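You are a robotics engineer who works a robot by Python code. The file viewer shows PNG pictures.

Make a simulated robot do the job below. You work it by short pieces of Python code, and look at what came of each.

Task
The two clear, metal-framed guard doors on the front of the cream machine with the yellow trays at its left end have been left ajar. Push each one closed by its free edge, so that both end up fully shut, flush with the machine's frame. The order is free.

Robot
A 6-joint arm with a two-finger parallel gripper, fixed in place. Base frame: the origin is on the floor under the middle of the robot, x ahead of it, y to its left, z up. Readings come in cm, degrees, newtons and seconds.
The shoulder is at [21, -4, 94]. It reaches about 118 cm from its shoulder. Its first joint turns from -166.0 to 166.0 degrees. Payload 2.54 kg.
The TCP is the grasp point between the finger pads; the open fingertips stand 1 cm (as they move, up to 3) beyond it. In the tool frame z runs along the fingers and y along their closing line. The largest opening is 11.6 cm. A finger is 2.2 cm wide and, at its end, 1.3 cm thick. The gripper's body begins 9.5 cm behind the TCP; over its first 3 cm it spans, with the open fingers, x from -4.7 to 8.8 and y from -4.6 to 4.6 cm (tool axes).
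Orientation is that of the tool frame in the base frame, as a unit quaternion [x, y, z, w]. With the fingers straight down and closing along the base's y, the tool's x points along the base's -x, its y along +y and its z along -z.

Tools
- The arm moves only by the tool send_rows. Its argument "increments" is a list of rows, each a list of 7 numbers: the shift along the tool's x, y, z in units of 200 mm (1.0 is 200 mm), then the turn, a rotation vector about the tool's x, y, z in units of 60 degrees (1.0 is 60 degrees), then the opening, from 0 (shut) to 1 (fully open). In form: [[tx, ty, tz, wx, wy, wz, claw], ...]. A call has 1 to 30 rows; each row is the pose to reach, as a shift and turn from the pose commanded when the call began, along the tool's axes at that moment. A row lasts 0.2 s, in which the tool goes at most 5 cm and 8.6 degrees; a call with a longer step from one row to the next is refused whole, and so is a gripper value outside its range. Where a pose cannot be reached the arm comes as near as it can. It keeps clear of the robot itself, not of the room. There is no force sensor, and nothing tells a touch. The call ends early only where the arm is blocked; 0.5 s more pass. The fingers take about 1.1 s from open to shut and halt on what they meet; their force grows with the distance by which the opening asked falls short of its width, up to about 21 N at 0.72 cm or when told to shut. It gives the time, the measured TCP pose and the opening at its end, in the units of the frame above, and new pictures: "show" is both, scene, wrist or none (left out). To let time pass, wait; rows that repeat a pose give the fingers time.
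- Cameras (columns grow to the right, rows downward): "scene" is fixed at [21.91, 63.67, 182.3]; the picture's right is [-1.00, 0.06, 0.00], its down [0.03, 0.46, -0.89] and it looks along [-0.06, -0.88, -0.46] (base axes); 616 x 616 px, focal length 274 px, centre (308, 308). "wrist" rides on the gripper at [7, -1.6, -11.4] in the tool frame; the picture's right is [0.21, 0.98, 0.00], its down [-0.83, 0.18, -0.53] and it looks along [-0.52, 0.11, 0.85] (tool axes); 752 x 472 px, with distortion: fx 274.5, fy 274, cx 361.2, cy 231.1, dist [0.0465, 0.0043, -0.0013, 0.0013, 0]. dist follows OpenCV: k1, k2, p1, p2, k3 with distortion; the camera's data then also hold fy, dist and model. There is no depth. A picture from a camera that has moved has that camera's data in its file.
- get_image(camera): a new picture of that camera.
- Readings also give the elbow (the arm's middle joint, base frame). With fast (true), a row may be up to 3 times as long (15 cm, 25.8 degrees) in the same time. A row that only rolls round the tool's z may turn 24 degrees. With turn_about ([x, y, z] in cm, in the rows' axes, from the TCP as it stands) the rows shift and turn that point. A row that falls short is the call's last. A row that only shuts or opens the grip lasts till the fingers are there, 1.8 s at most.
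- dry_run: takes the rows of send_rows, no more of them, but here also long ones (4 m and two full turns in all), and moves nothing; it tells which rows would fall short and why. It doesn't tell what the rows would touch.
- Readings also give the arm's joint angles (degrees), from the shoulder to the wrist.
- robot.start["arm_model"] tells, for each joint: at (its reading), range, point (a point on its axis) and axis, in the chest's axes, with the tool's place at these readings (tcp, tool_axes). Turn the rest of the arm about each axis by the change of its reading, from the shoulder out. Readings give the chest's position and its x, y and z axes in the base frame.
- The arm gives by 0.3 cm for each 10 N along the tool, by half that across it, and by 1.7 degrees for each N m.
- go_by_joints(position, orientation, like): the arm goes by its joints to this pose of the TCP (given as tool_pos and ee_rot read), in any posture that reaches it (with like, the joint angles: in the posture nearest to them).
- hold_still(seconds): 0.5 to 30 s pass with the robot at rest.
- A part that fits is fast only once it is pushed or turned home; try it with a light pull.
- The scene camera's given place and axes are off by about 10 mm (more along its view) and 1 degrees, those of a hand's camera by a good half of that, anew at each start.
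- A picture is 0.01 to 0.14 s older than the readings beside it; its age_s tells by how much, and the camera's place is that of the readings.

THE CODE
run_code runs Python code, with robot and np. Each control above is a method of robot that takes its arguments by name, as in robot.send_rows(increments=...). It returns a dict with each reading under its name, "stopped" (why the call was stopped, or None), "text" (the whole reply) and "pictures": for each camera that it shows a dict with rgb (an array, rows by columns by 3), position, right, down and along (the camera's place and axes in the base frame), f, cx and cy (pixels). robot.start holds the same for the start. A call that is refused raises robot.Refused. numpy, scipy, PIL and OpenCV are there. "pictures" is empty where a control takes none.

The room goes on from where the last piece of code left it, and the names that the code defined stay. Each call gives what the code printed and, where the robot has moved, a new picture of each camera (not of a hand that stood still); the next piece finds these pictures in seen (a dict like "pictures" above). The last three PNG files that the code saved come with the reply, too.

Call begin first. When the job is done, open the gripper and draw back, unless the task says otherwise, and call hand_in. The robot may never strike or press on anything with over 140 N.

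Request:
begin()

```text
The code runs in /workdir/runs/start0.
t: 0.0
tool_pos: [-5.37, -41.16, 143.92]
ee_rot: [0.0, 1.0, 0.0, 0.0]
opening: 11.64
joint angles: [125.5, 15.2, 0.0, 37.1, 0.0, 90.0, -125.6]
elbow: [14.18, -13.32, 136.87]
chest position: [21.06, -0.12, 93.84]
chest axes: [[1.0, 0.0, -0.0002], [0.0, 1.0, 0.0012], [0.0002, -0.0012, 1.0]]
at 0 s; pictures: scene, wrist
```

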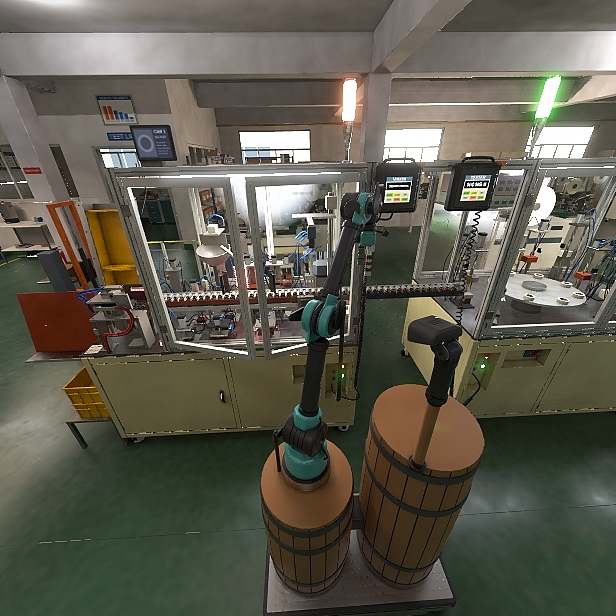

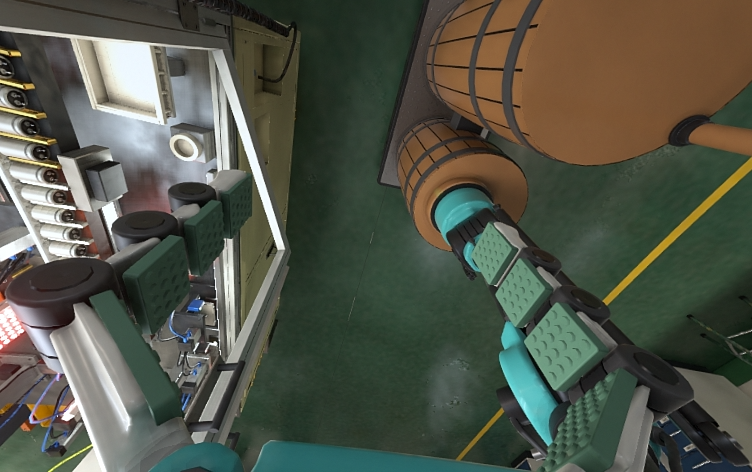

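```python
import json
from PIL import Image
s=robot.start
for k,v in s.items():
    if k!='pictures': print(k,v)
for c,p in s['pictures'].items():
    print(c,{k:v for k,v in p.items() if k!='rgb'})
im=Image.fromarray(s['pictures']['scene']['rgb'])
im.crop((80,130,420,450)).resize((1360,1280),Image.LANCZOS).save('a.png')
Image.fromarray(s['pictures']['wrist']['rgb']).resize((1504,944),Image.LANCZOS).save('b.png')
```

```text
stopped None
text t: 0.0
tool_pos: [-5.37, -41.16, 143.92]
ee_rot: [0.0, 1.0, 0.0, 0.0]
opening: 11.64
joint angles: [125.5, 15.2, 0.0, 37.1, 0.0, 90.0, -125.6]
elbow: [14.18, -13.32, 136.87]
chest position: [21.06, -0.12, 93.84]
chest axes: [[1.0, 0.0, -0.0002], [0.0, 1.0, 0.0012], [0.0002, -0.0012, 1.0]]
t 0.0
tool_pos [-5.37, -41.16, 143.92]
ee_rot [0.0, 1.0, 0.0, 0.0]
opening 11.64
joint angles [125.5, 15.2, 0.0, 37.1, 0.0, 90.0, -125.6]
elbow [14.18, -13.32, 136.87]
chest position [21.06, -0.12, 93.84]
chest axes [[1.0, 0.0, -0.0002], [0.0, 1.0, 0.0012], [0.0002, -0.0012, 1.0]]
arm_model {'at': [125.55, 15.16, 0.0, 37.07, 0.02, 89.95, -125.56], 'range': [[-164.0, 164.0], [-52.0, 84.0], [0.0, 0.0], [28.0, 167.0], [-164.0, 164.0], [-115.0, 115.0], [-172.0, 172.0]], 'point': [[-0.02, -3.91, -15.92], [-0.02, -3.89, 0.08], [-2.06, -6.71, 12.97], [-6.8, -13.31, 43.06], [-20.64, -32.63, 74.58], [-26.46, -40.77, 74.59], [-26.46, -40.78, 68.09]], 'axis': [[0.0002, -0.0012, -1.0], [0.0, 0.0, 0.0], [0.0, 0.0, 0.0], [0.0, 0.0, 0.0], [-0.5814, -0.8137, 0.0008], [0.8136, -0.5814, 0.0012], [0.0, -0.0021, -1.0]], 'slides': [False, False, False, False, False, False, False], 'tcp': [-26.46, -40.82, 50.09], 'tool_axes': [[-1.0, -0.0002, 0.0], [-0.0001, 1.0, -0.0021], [0.0, -0.0021, -1.0]]}
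scene {'position': array([ 21.91,  63.67, 182.3 ]), 'right': array([-0.998 ,  0.0639,  0.    ]), 'down': array([ 0.0297,  0.4637, -0.8855]), 'along': array([-0.0565, -0.8837, -0.4646]), 'f': 273.9, 'cx': 308.0, 'cy': 308.0, 'age_s': 0.048}
wrist {'position': array([-12.32, -42.69, 155.22]), 'right': array([-0.2155,  0.9765,  0.0022]), 'down': array([0.8259, 0.1811, 0.5339]), 'along': array([ 0.521 ,  0.1169, -0.8456]), 'f': 274.5, 'cx': 361.2, 'cy': 231.1, 'fy': 274.0, 'dist': array([ 0.0465,  0.0043, -0.0013,  0.0013,  0.    ]), 'model': 'radial', 'age_s': 0.042}
at 0 s; pictures: a.png, b.png
```

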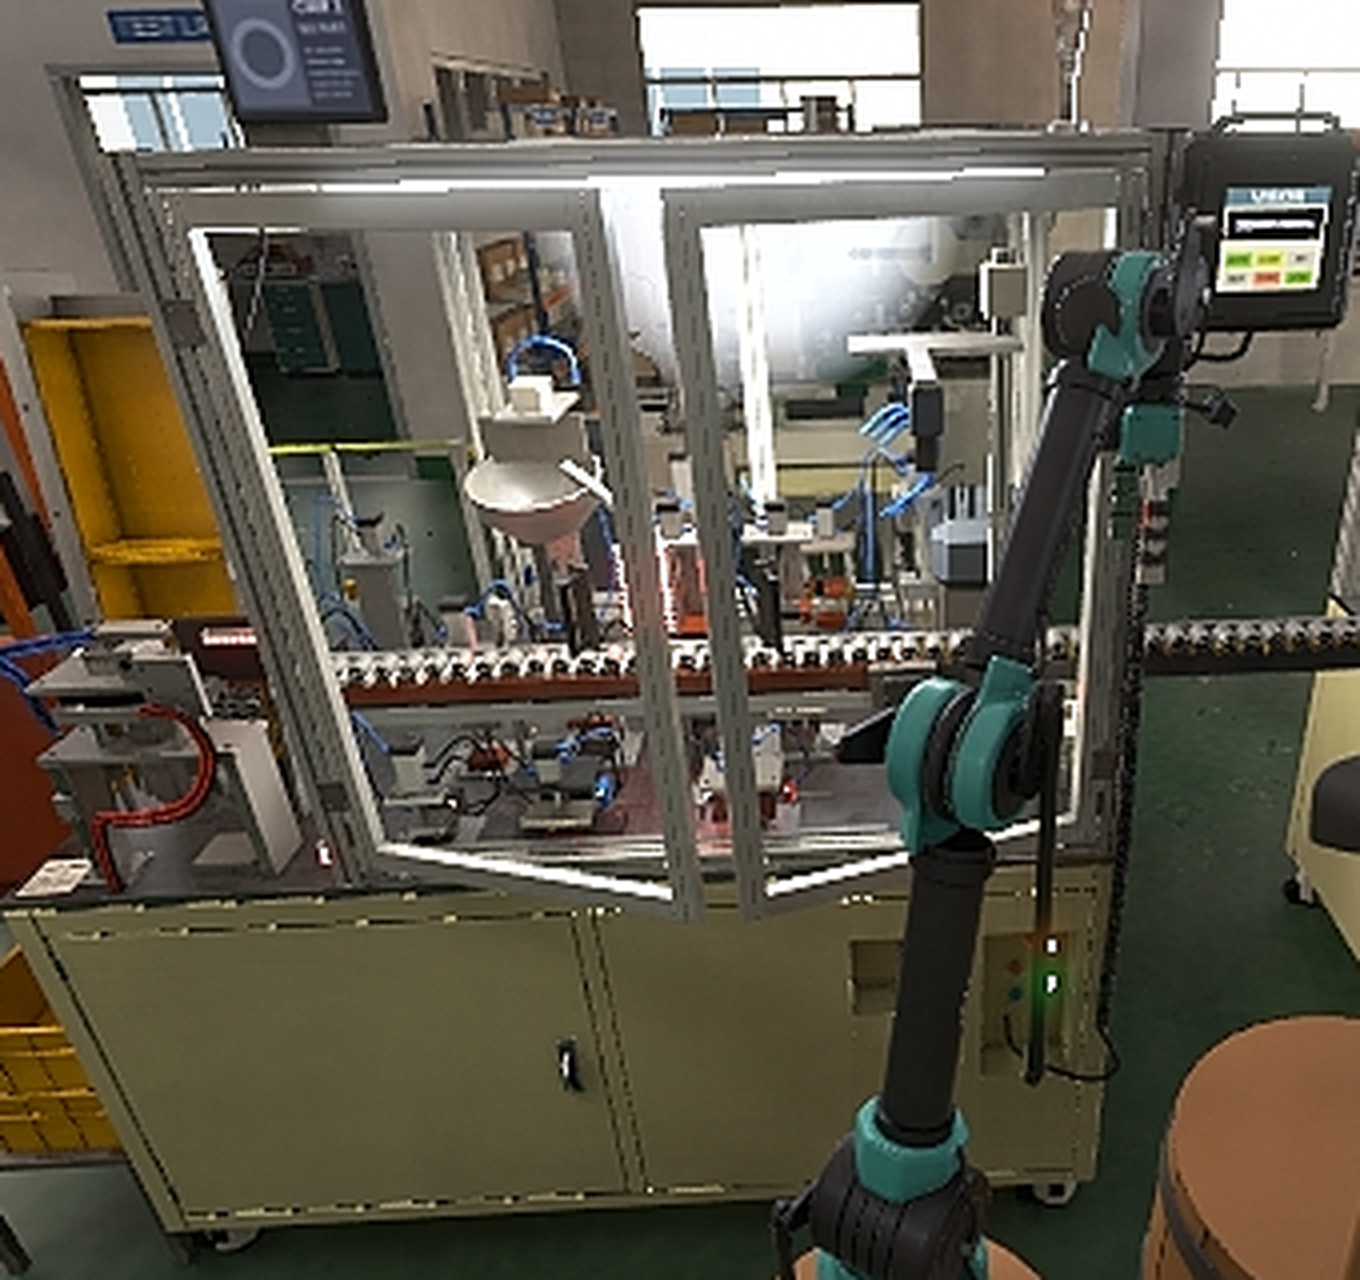

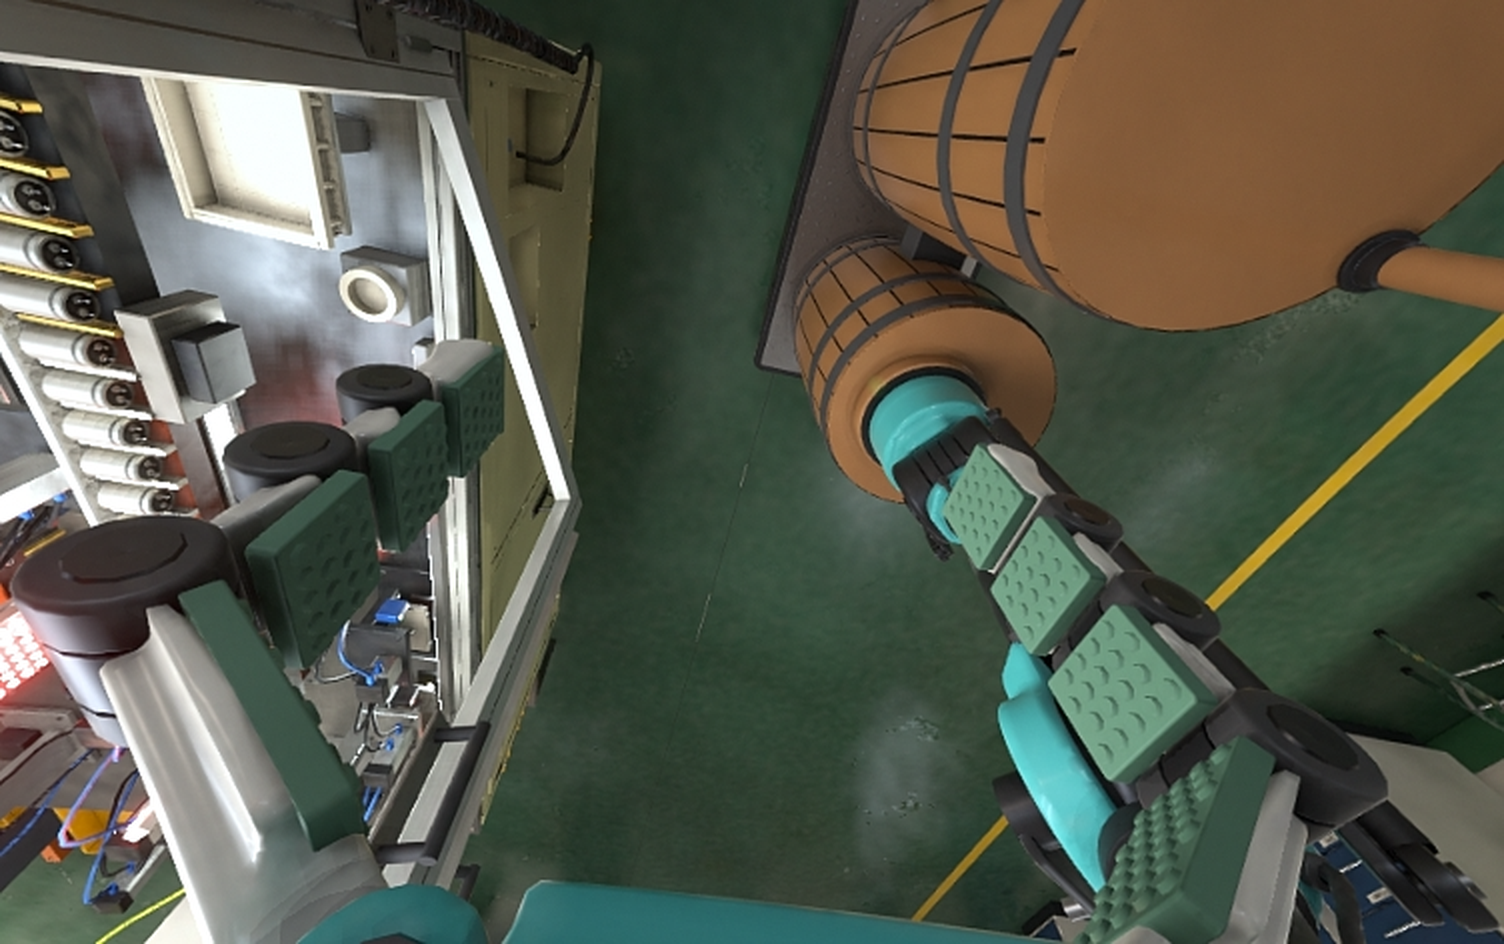

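```python
import cv2
from scipy.spatial.transform import Rotation as R
def ray(p,u,v):
    if 'dist' in p:
        K=np.array([[p['f'],0,p['cx']],[0,p['fy'],p['cy']],[0,0,1]])
        x,y=cv2.undistortPoints(np.array([[[u,v]]],float),K,np.array(p['dist']))[0,0]
    else:
        x,y=(u-p['cx'])/p['f'],(v-p['cy'])/p['f']
    d=x*np.array(p['right'])+y*np.array(p['down'])+np.array(p['along'])
    return np.array(p['position'],float),d/np.linalg.norm(d)
def proj(p,X):
    X=np.atleast_2d(X).astype(float)-p['position']
    c=np.stack([X@p['right'],X@p['down'],X@p['along']],1)
    if 'dist' in p:
        K=np.array([[p['f'],0,p['cx']],[0,p['fy'],p['cy']],[0,0,1]])
        return cv2.projectPoints(c,np.zeros(3),np.zeros(3),K,np.array(p['dist']))[0][:,0]
    return np.stack([c[:,0]/c[:,2]*p['f']+p['cx'],c[:,1]/c[:,2]*p['f']+p['cy']],1)
def tri(*obs):
    A=np.zeros((3,3));b=np.zeros(3);rs=[]
    for p,u,v in obs:
        o,d=ray(p,u,v);M=np.eye(3)-np.outer(d,d);A+=M;b+=M@o;rs.append((o,M))
    X=np.linalg.solve(A,b)
    return X.round(1),[round(float(np.linalg.norm(M@(X-o))),2) for o,M in rs]
def onplane(p,u,v,ax,val):
    o,d=ray(p,u,v);return (o+d*(val-o[ax])/d[ax]).round(1)
S0=s['pictures']['scene'];W0=s['pictures']['wrist']
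print('R free bottom inner',tri((S0,271.5,352.5),(W0,283,249)))
print('R hinge bottom inner',tri((S0,350,334),(W0,221,50)))
def crop(p,box,k,name):
    Image.fromarray(p['rgb']).crop(box).resize(((box[2]-box[0])*k,(box[3]-box[1])*k),Image.BICUBIC).save(name)
crop(S0,(200,160,310,370),6,'a.png')
crop(W0,(150,220,330,472),5,'b.png')
```

```text
R free bottom inner (array([ 33.9, -53.4,  95.6]), [0.49, 0.49])
R hinge bottom inner (array([ -8.8, -65.4,  97.7]), [1.44, 1.44])
at 0 s; pictures: a.png, b.png
```

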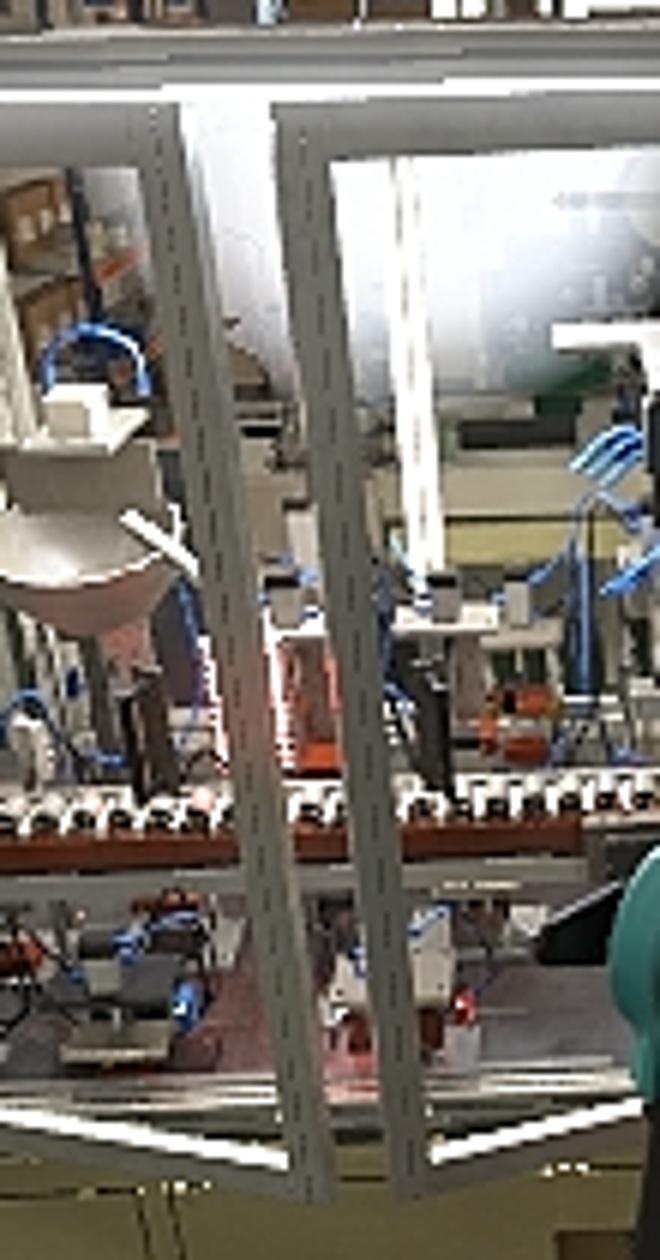

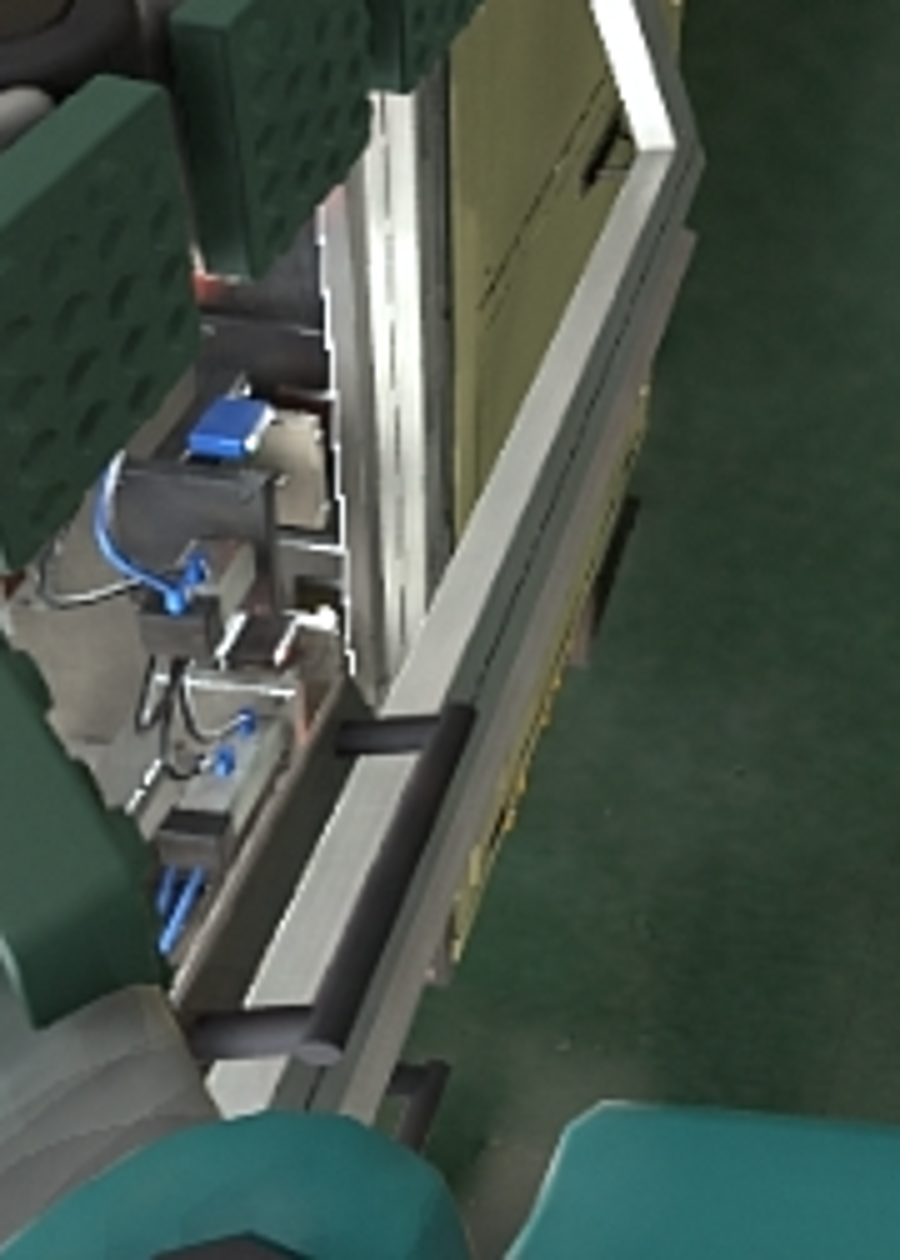

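```python
from scipy.spatial.transform import Slerp
cmdP=np.array(s['tool_pos'],float);cmdR=R.from_quat(s['ee_rot']);grip=1.0
def ori(yaw,pitch,roll=0):
    # yaw: heading of tool z in base (deg, -90 = -y); pitch: down angle; camera beneath
    a,p=np.radians(yaw),np.radians(pitch)
    h=np.array([np.cos(a),np.sin(a),0]);up=np.array([0,0,1.])
    z=h*np.cos(p)-up*np.sin(p);x=-h*np.sin(p)-up*np.cos(p)
    return R.from_matrix(np.stack([x,np.cross(z,x),z],1))*R.from_euler('z',roll,degrees=True)
def mkrows(wps,step=3.0,astep=6.0,g=None):
    g=grip if g is None else g
    rows=[];P0,R0=cmdP,cmdR
    for P1,R1 in wps:
        P1=np.array(P1,float);R1=R0 if R1 is None else R1
        n=int(max(1,np.ceil(np.linalg.norm(P1-P0)/step),np.ceil(np.degrees((R0.inv()*R1).magnitude())/astep)))
        sl=Slerp([0,1],R.concatenate([R0,R1]))
        for i in range(1,n+1):
            t=i/n;P=P0+(P1-P0)*t;Q=sl(t)
            rows.append([*(cmdR.inv().apply(P-cmdP)/20),*(np.degrees((cmdR.inv()*Q).as_rotvec())/60),g])
        P0,R0=P1,R1
    return [[float(x) for x in r] for r in rows],P0,R0
def move(wps,step=3.0,astep=6.0,g=None,show=None,dry=False):
    global cmdP,cmdR,grip,last
    rows,P,Q=mkrows(wps,step,astep,g)
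    if dry:
        r=robot.dry_run(increments=rows);print(len(rows),r['text']);return r
    assert len(rows)<=30,len(rows)
    r=robot.send_rows(increments=rows,**({'show':show} if show else {}))
    last=r
    if g is not None: grip=g
    cmdP,cmdR=P,Q
    m=np.array(r['tool_pos'])
    print('t',r['t'],'stopped',r['stopped'],'cmd',P.round(2),'meas',m,'err',(m-P).round(2),'rot err',np.degrees((R.from_quat(r['ee_rot'])*Q.inv()).as_rotvec()).round(2),'open',r['opening'],'q',r['joint angles'])
    if r['stopped']: print(r['text'])
    return r
move([((-2,-32,142),None),((30,-32,130),ori(-90,30))],dry=True)
```

```text
22 would fall short: row 22 (row 22: the arm would meet the robot's body; short by 0.8 cm and 3.0 degrees; no clear posture reaches the last pose from here; it does with the tool turned by [0.0, 7.0, -13.0] degrees about the base axes)
at 0 s; pictures: scene, wrist
```

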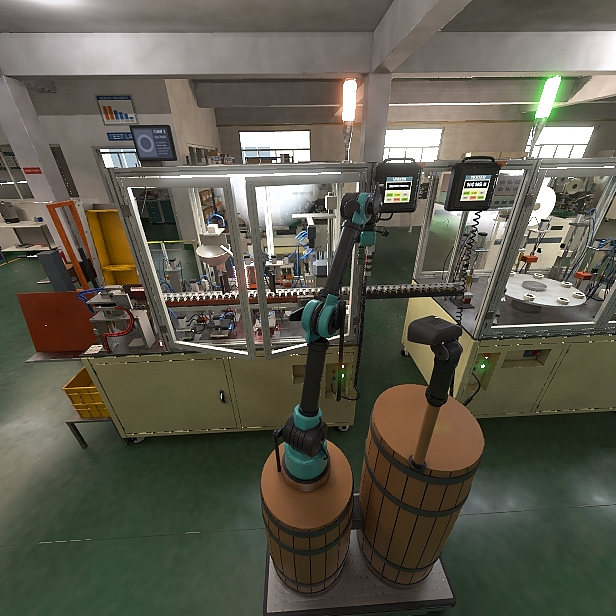

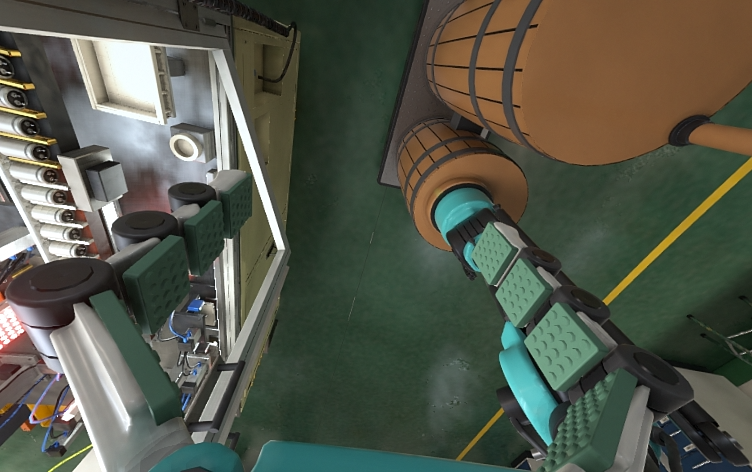

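```python
def ik(P,Q):
    M=Q.as_matrix();W=np.array(P)-24.5*M[:,2]-np.array([21.04,-4.02,93.9])
    q0=-np.degrees(np.arctan2(W[1],W[0]));r=np.hypot(W[0],W[1])-10;z=W[2];d=np.hypot(r,z)
    a=np.degrees(np.arccos(np.clip((44.6**2+d*d-39.4**2)/(2*44.6*d),-1,1)));q1=np.degrees(np.arctan2(r,z))-a
    q3=np.degrees(np.arctan2(r-44.6*np.sin(np.radians(q1)),z-44.6*np.cos(np.radians(q1))))
    rad=np.array([W[0],W[1],0]);rad/=np.linalg.norm(rad)
    q5=np.degrees(np.arccos(rad@M[:,2]))
    lat=np.cross([0,0,1],rad)
    q4=np.degrees(np.arctan2(lat@M[:,2],-M[2,2]))
    return np.round([q0,q1,q3,q4,q5],1)
print(ik(cmdP,cmdR))
for P,Q in [((20,-36,132),ori(-75,45)),((24,-37,128),ori(-80,40)),((30,-38,125),ori(-80,35))]:
    print(P,ik(P,Q))
    move([((-2,-34,142),None),(P,Q)],dry=True)
```

```text
[125.4  15.6  36.8   0.   90. ]
(20, -36, 132) [109.9 -38.1  58.9  29.8  54.6]
18 every row is in reach
(24, -37, 128) [ 91.2 -43.6  63.5  13.   41.3]
19 every row is in reach
(30, -38, 125) [ 68.9 -45.3  69.6 -15.3  36.5]
19 every row is in reach
at 0 s; pictures: scene, wrist
```

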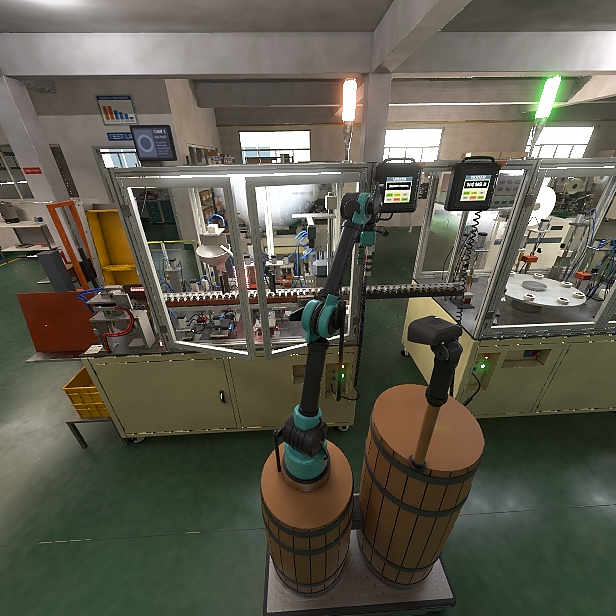

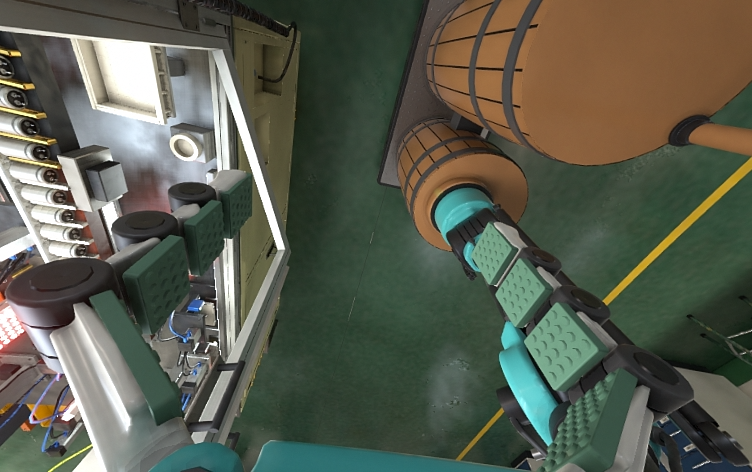

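```python
r=move([((-2,-34,142),None),((20,-36,132),ori(-75,45))],step=2.5,astep=5)
```

```text
t 5.5 stopped None cmd [ 20. -36. 132.] meas [ 19.91 -35.66 131.95] err [-0.09  0.34 -0.05] rot err [0.13 0.04 0.12] open 11.64 q [110.5, -38.4, 0.0, 58.7, 30.1, 54.9, -45.3]
at 5 s; pictures: scene, wrist
```

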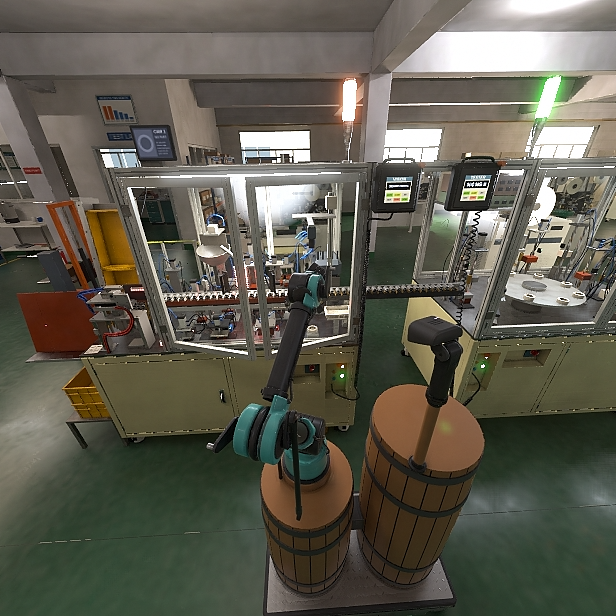

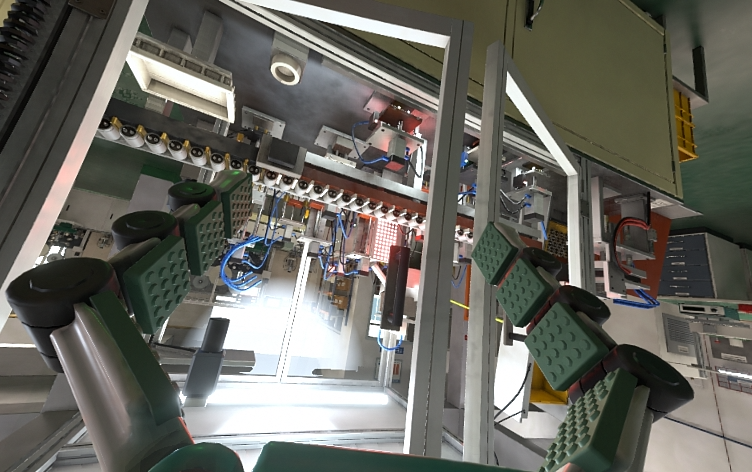

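```python
W1=seen['wrist'];S1=seen['scene']
def big(p,name,k=2): Image.fromarray(p['rgb']).resize((p['rgb'].shape[1]*k,p['rgb'].shape[0]*k),Image.BICUBIC).save(name)
big(W1,'a.png')
print(ik((44,-34,126),ori(-90,45)))
d=move([((30,-36,128),ori(-80,45)),((44,-34,126),ori(-90,45))],dry=True)
if 'every row' in d['text']:
    r=move([((30,-36,128),ori(-80,45)),((44,-34,126),ori(-90,45))],step=2,astep=4)
    robot.hold_still(seconds=0.5)
    W2=robot.get_image(camera='wrist')['pictures']['wrist'];big(W2,'b.png')
```

```text
[ 28.9 -29.2  74.6 -41.2  70. ]
9 every row is in reach
t 8.7 stopped None cmd [ 44. -34. 126.] meas [ 43.97 -33.83 125.9 ] err [-0.03  0.17 -0.1 ] rot err [ 0.03  0.19 -0.17] open 11.64 q [28.3, -29.5, 0.0, 74.6, -41.6, 70.5, 69.2]
at 9 s; pictures: scene, wrist, a.png, b.png
```

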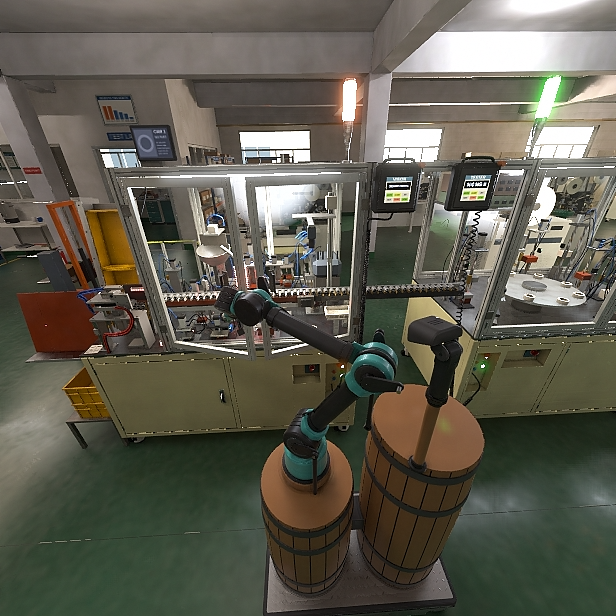

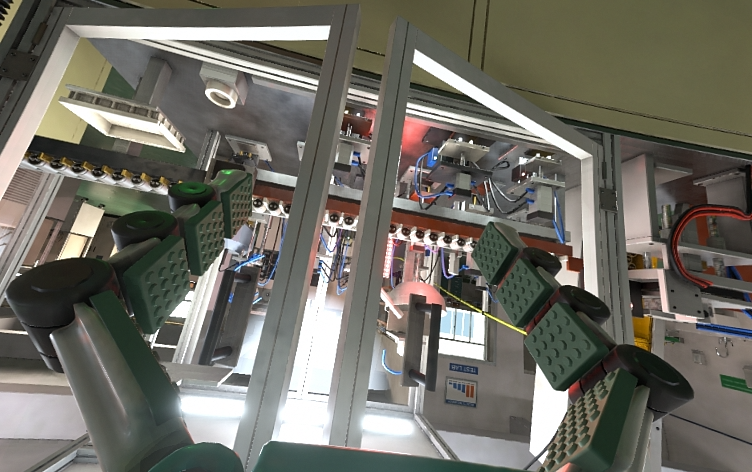

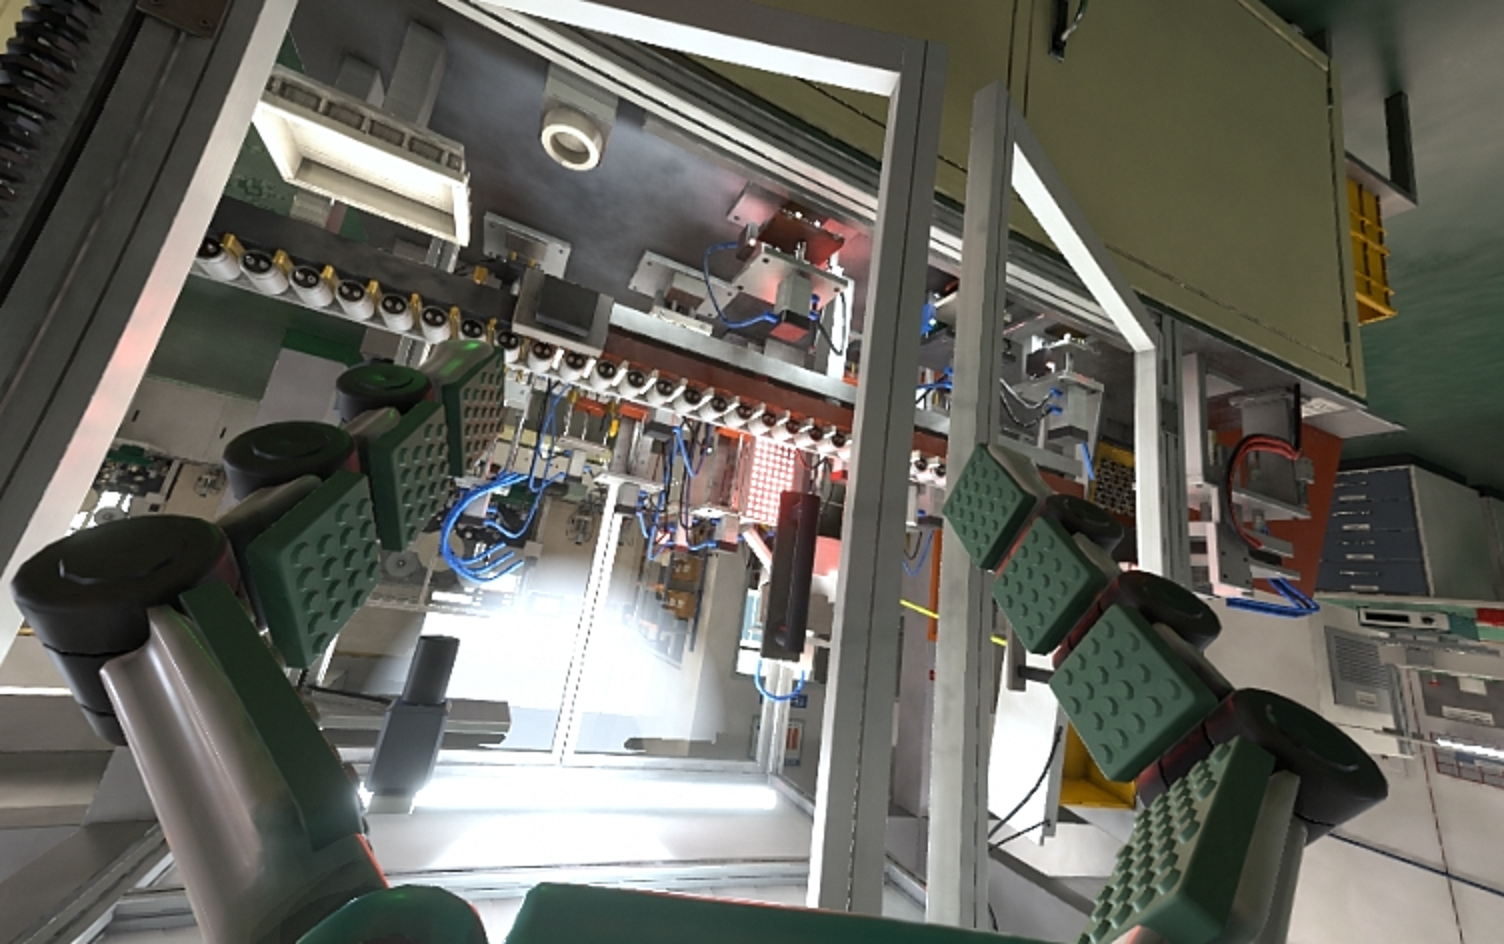

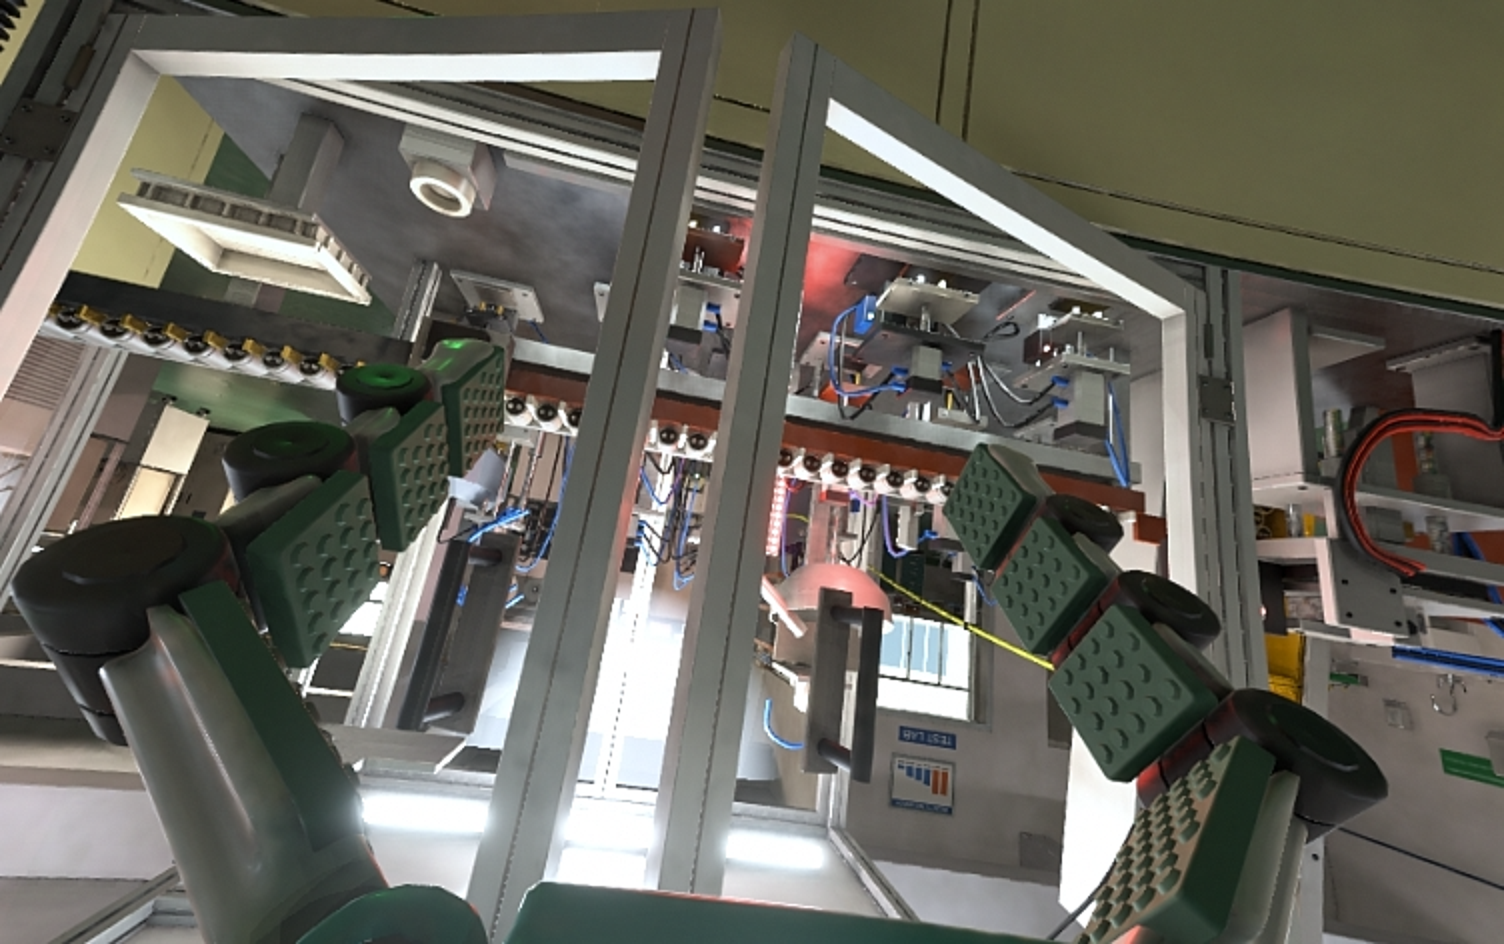

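```python
def T(name,*obs):
    X,e=tri(*[(p,u/2-.25,v/2-.25) for p,u,v in obs]);print(name,X,e);return X
T('R free inner front',(W1,901,72),(W2,661,52),(W0,570,499))
T('R free inner back',(W1,891,96),(W2,657,80),(W0,556,500))
T('R free outer bottom front',(W1,947,45),(W2,719,9),(W0,581,503))
T('R hinge inner front',(W2,132,52),(W0,447,98))
T('R hinge inner back',(W2,161,75),(W0,425,101))
T('R hinge plate',(W2,35,132),(W0,378,28))
T('L free inner front',(W1,1015,143),(W2,830,99))
T('L free outer bottom front',(W1,998,80),(W2,797,33),(W0,578,534))
T('L hinge inner front',(W1,1153,349),(W2,1185,315))
T('L hinge inner back',(W1,1136,351),(W2,1163,320))
T('R handle top',(W1,790,655),(W2,410,728),(W0,428,860))
T('R handle bot',(W1,808,495),(W2,458,541),(W0,483,724))
crop(W2,(500,90,680,270),6,'a.png');crop(W2,(0,0,160,140),6,'b.png');crop(W1,(500,110,680,290),6,'c.png')
```

```text
R free inner front [ 37.3 -54.   92.1] [0.13, 0.24, 0.28]
R free inner back [ 37.4 -55.6  92.9] [0.19, 0.13, 0.23]
R free outer bottom front [ 40.8 -53.1  88.4] [0.16, 0.27, 0.37]
R hinge inner front [ -6.9 -68.7  91.6] [0.68, 0.68]
R hinge inner back [ -6.2 -70.6  91.7] [0.58, 0.58]
R hinge plate [-11.  -69.6 100.7] [0.45, 0.45]
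L free inner front [ 50.1 -54.2  92.3] [0.03, 0.03]
L free outer bottom front [ 46.5 -53.   88.7] [0.21, 0.25, 0.31]
L hinge inner front [ 94.7 -68.8  92.2] [0.03, 0.03]
L hinge inner back [ 93.9 -70.4  92.1] [0.01, 0.01]
R handle top [ 32.9 -52.6 137.6] [0.22, 0.2, 0.1]
R handle bot [ 32.8 -52.6 128.3] [0.07, 0.08, 0.08]
at 9 s; pictures: a.png, b.png, c.png
```

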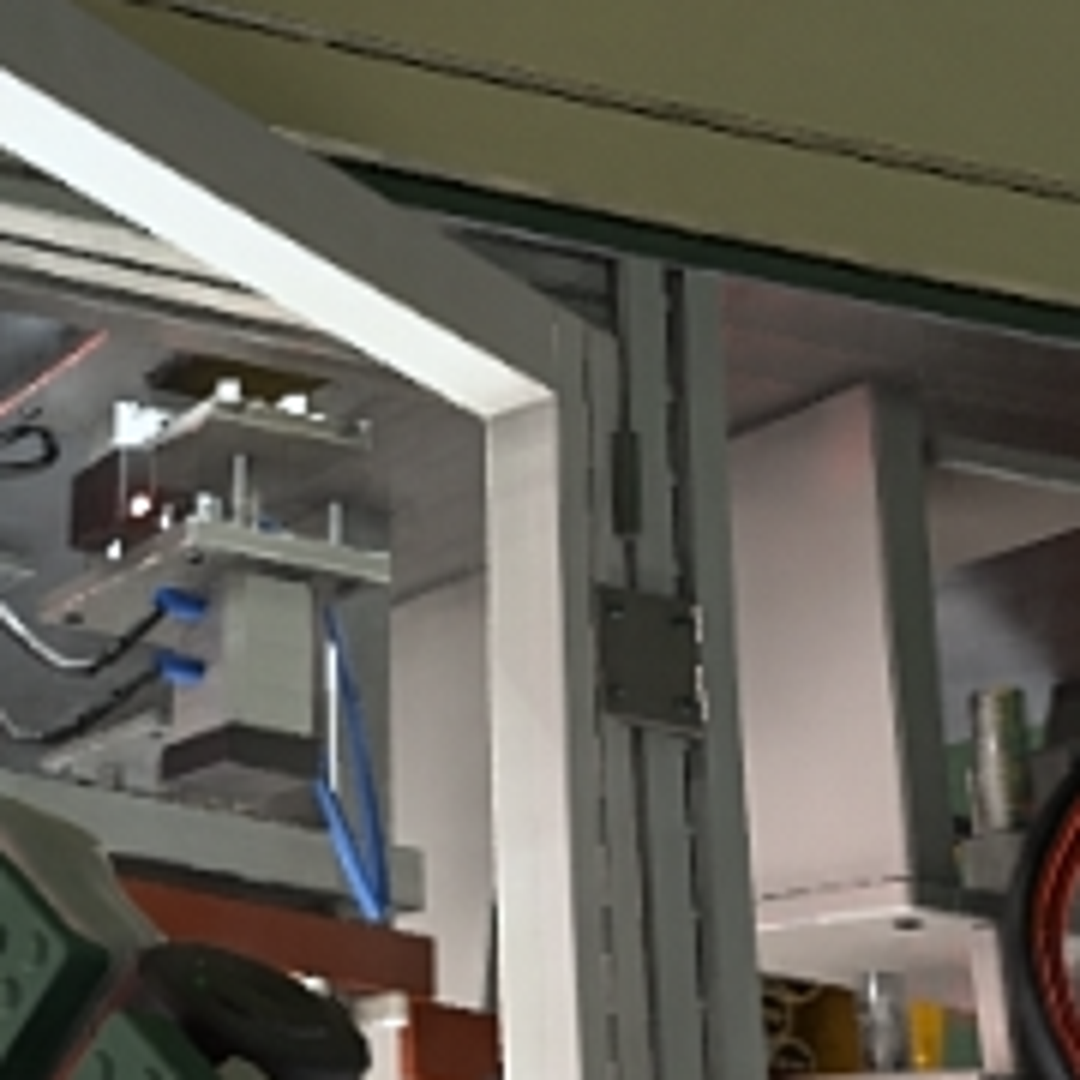

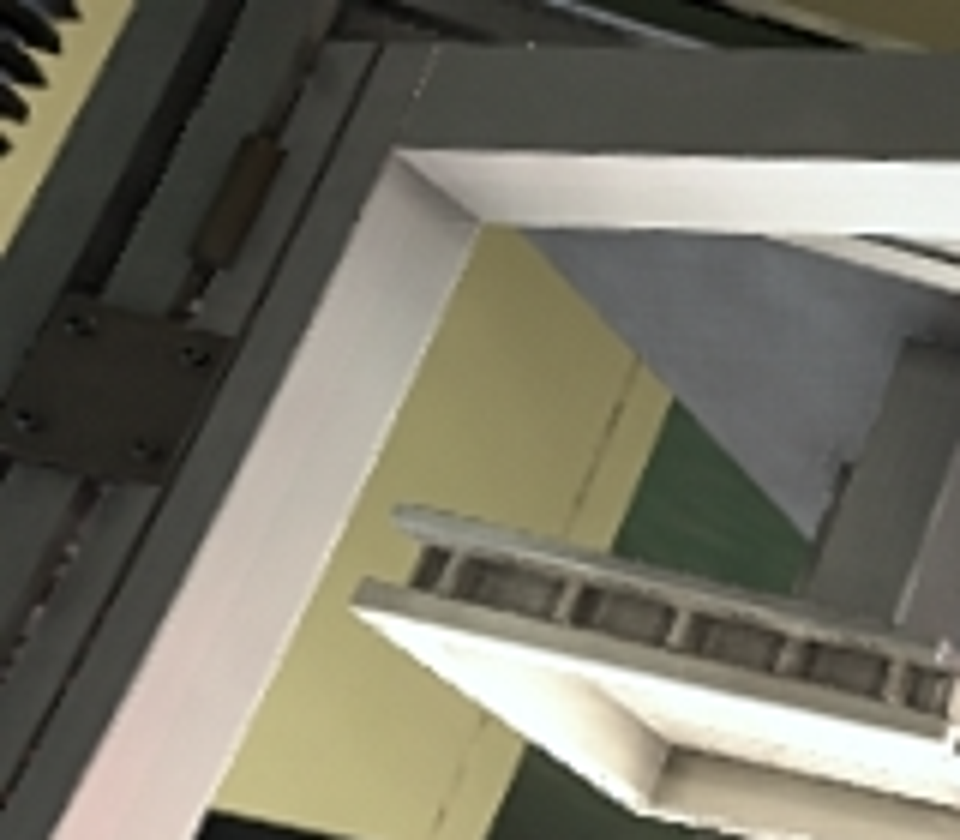

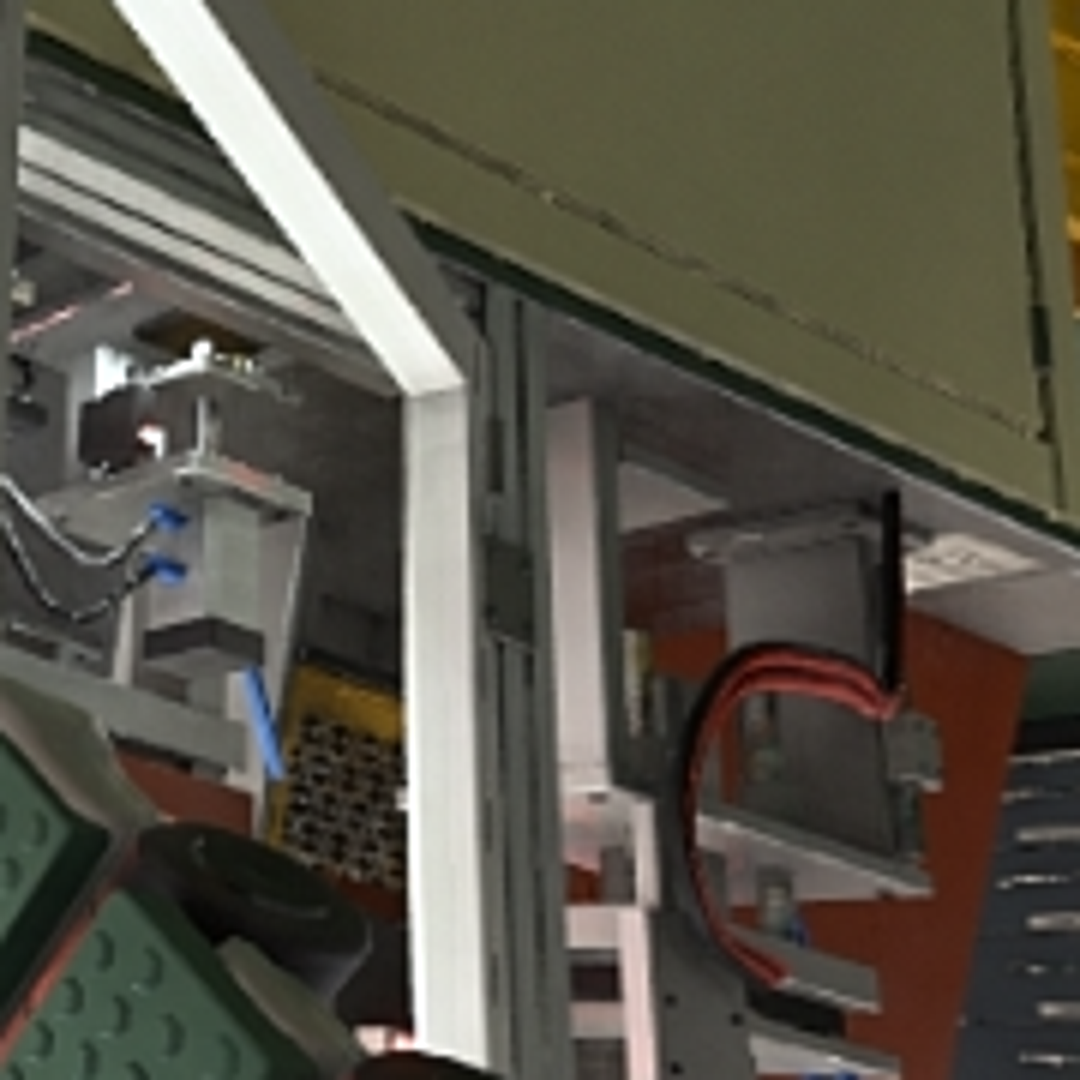

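```python
r=move([(cmdP,None)],g=0.0)
Qr=ori(-70,25)
for P in [(35,-43,116),(39,-52,115),(41.5,-68,115)]: print(P,ik(P,Qr))
wp=[((38,-40,121),ori(-75,35)),((35.5,-43,116),Qr)]
d=move(wp+[((39,-52,115),None),((41.5,-68,115),None)],dry=True)
if 'every row' in d['text']:
    r=move(wp,step=1.5,astep=3)
    robot.hold_still(seconds=0.5)
    W3=robot.get_image(camera='wrist')['pictures']['wrist'];big(W3,'b.png')
```

```text
t 10.7 stopped None cmd [ 44. -34. 126.] meas [ 43.98 -33.85 125.9 ] err [-0.02  0.15 -0.1 ] rot err [ 0.1   0.27 -0.2 ] open 0.0 q [28.4, -29.4, 0.0, 74.5, -41.4, 70.4, 68.9]
(35, -43, 116) [ 70.6 -42.6  90.5   1.4  25. ]
(39, -52, 115) [ 69.1 -25.8 102.8  -2.   25. ]
(41.5, -68, 115) [ 73.4  -2.8 109.4   7.2  25.2]
17 every row is in reach
t 13.7 stopped None cmd [ 35.5 -43.  116. ] meas [ 35.37 -42.98 116.18] err [-0.13  0.02  0.18] rot err [-0.05  0.25  0.12] open 0.0 q [69.4, -42.6, 0.0, 90.3, -1.5, 25.0, 1.3]
at 14 s; pictures: scene, wrist, b.png
```

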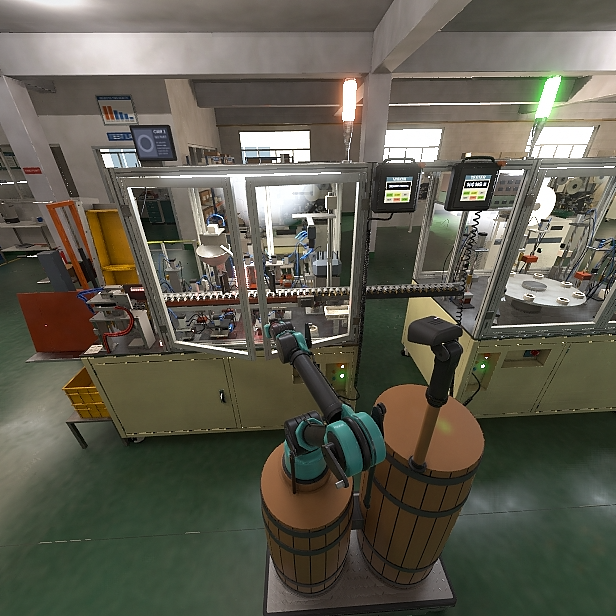

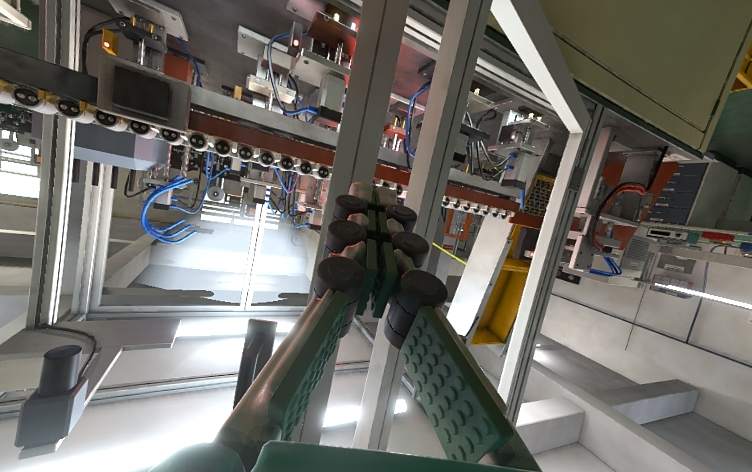

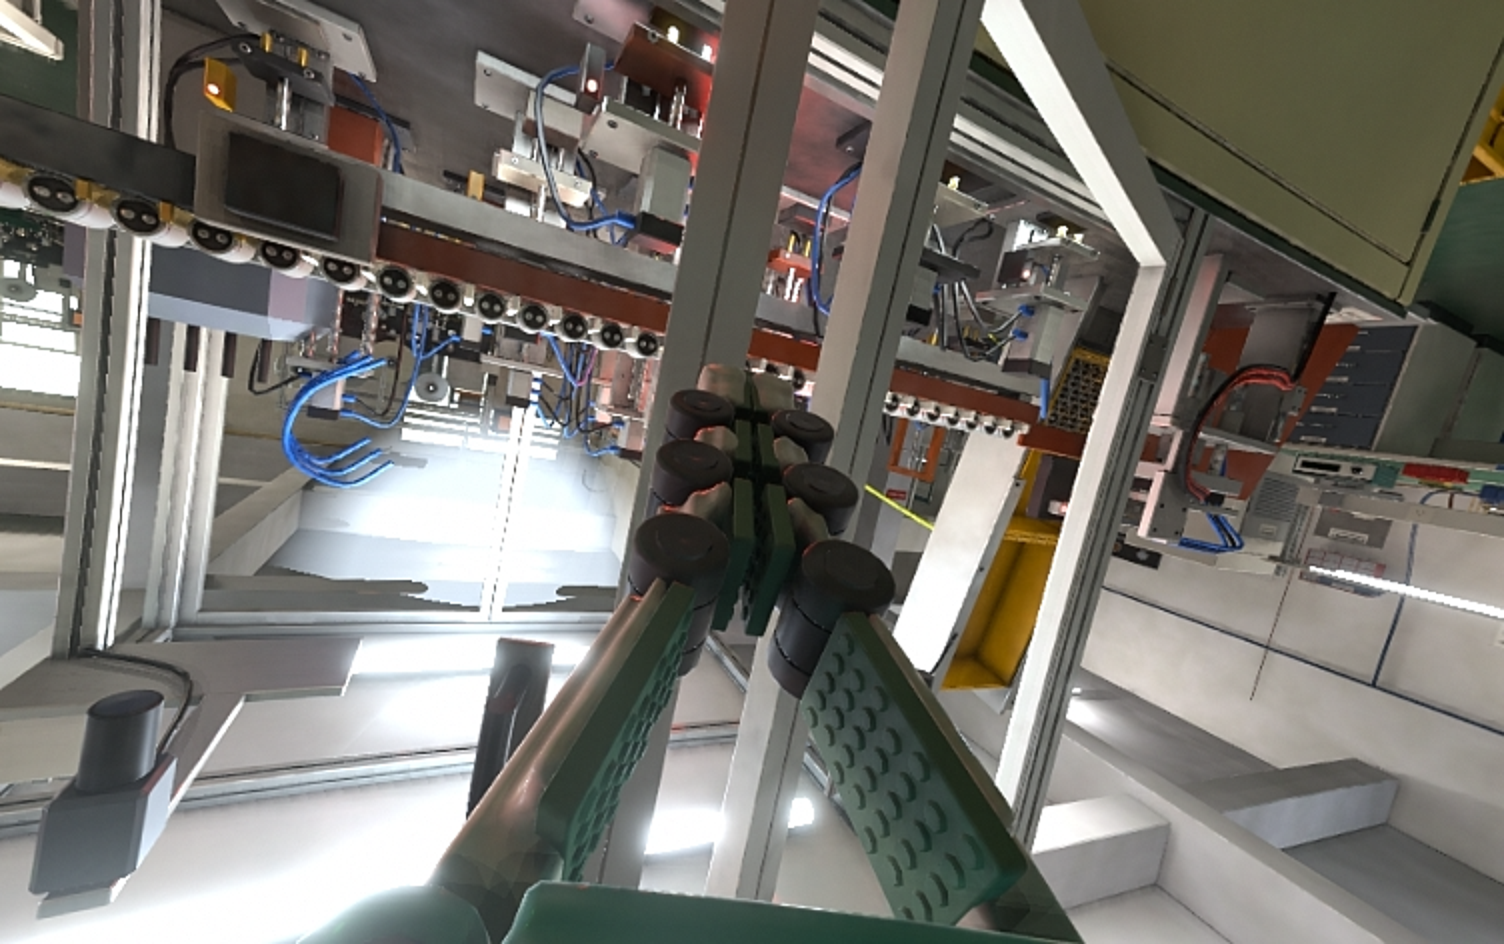

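```python
h=robot.hold_still(seconds=0.5)
Pm=np.array(h['tool_pos']);Qm=R.from_quat(h['ee_rot'])
o,d=ray(W3,374.5,184.5);ot=Qm.inv().apply(o-Pm);dt=Qm.inv().apply(d)
print(ot,dt)
for x in (1.1,0.8,0.5):print(x,(ot+dt*(x-ot[0])/dt[0]).round(2))
HR=np.array([-10.3,-69.8]);HL=np.array([98.1,-69.9])
def dpt(side,ang,rad,z,off=0):
    a=np.radians(ang)
    if side=='R': u=np.array([np.cos(a),np.sin(a)]);n=np.array([-u[1],u[0]]);H=HR
    else: u=np.array([-np.cos(a),np.sin(a)]);n=np.array([u[1],-u[0]]);H=HL
    return np.array([*(H+rad*u+off*n),z])
def overlay(p,aR,aL,name,k=2,box=None):
    im=cv2.resize(p['rgb'],None,fx=k,fy=k,interpolation=cv2.INTER_CUBIC).copy()
    for side,a,col in (('R',aR,(255,0,0)),('L',aL,(0,255,255))):
        lines=[[dpt(side,a,rad,z) for z in np.linspace(88.5,150,40)] for rad in (3.6,50.3,53.9)]
        lines+=[[dpt(side,a,rad,z) for rad in np.linspace(0,53.9,40)] for z in (88.5,92.1)]
        for L in lines:
            L=np.array(L);L=L[(L-p['position'])@p['along']>3]
            if len(L)==0: continue
            for u,v in proj(p,L):
                if abs(u)<2000 and abs(v)<2000: cv2.circle(im,(int(round((u+.5)*k-.5)),int(round((v+.5)*k-.5))),1,col,-1)
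    im=Image.fromarray(im)
    if box: im=im.crop([b*k for b in box])
    im.save(name)
overlay(W3,18.2,18.2,'a.png');overlay(W2,18.2,18.2,'b.png')
```

```text
[  7.22916534  -1.38639552 -11.4274396 ] [-0.36687148  0.12963344  0.92119514]
1.1 [1.1  0.78 3.96]
0.8 [0.8  0.89 4.72]
0.5 [0.5  0.99 5.47]
at 15 s; pictures: scene, wrist, a.png, b.png
```

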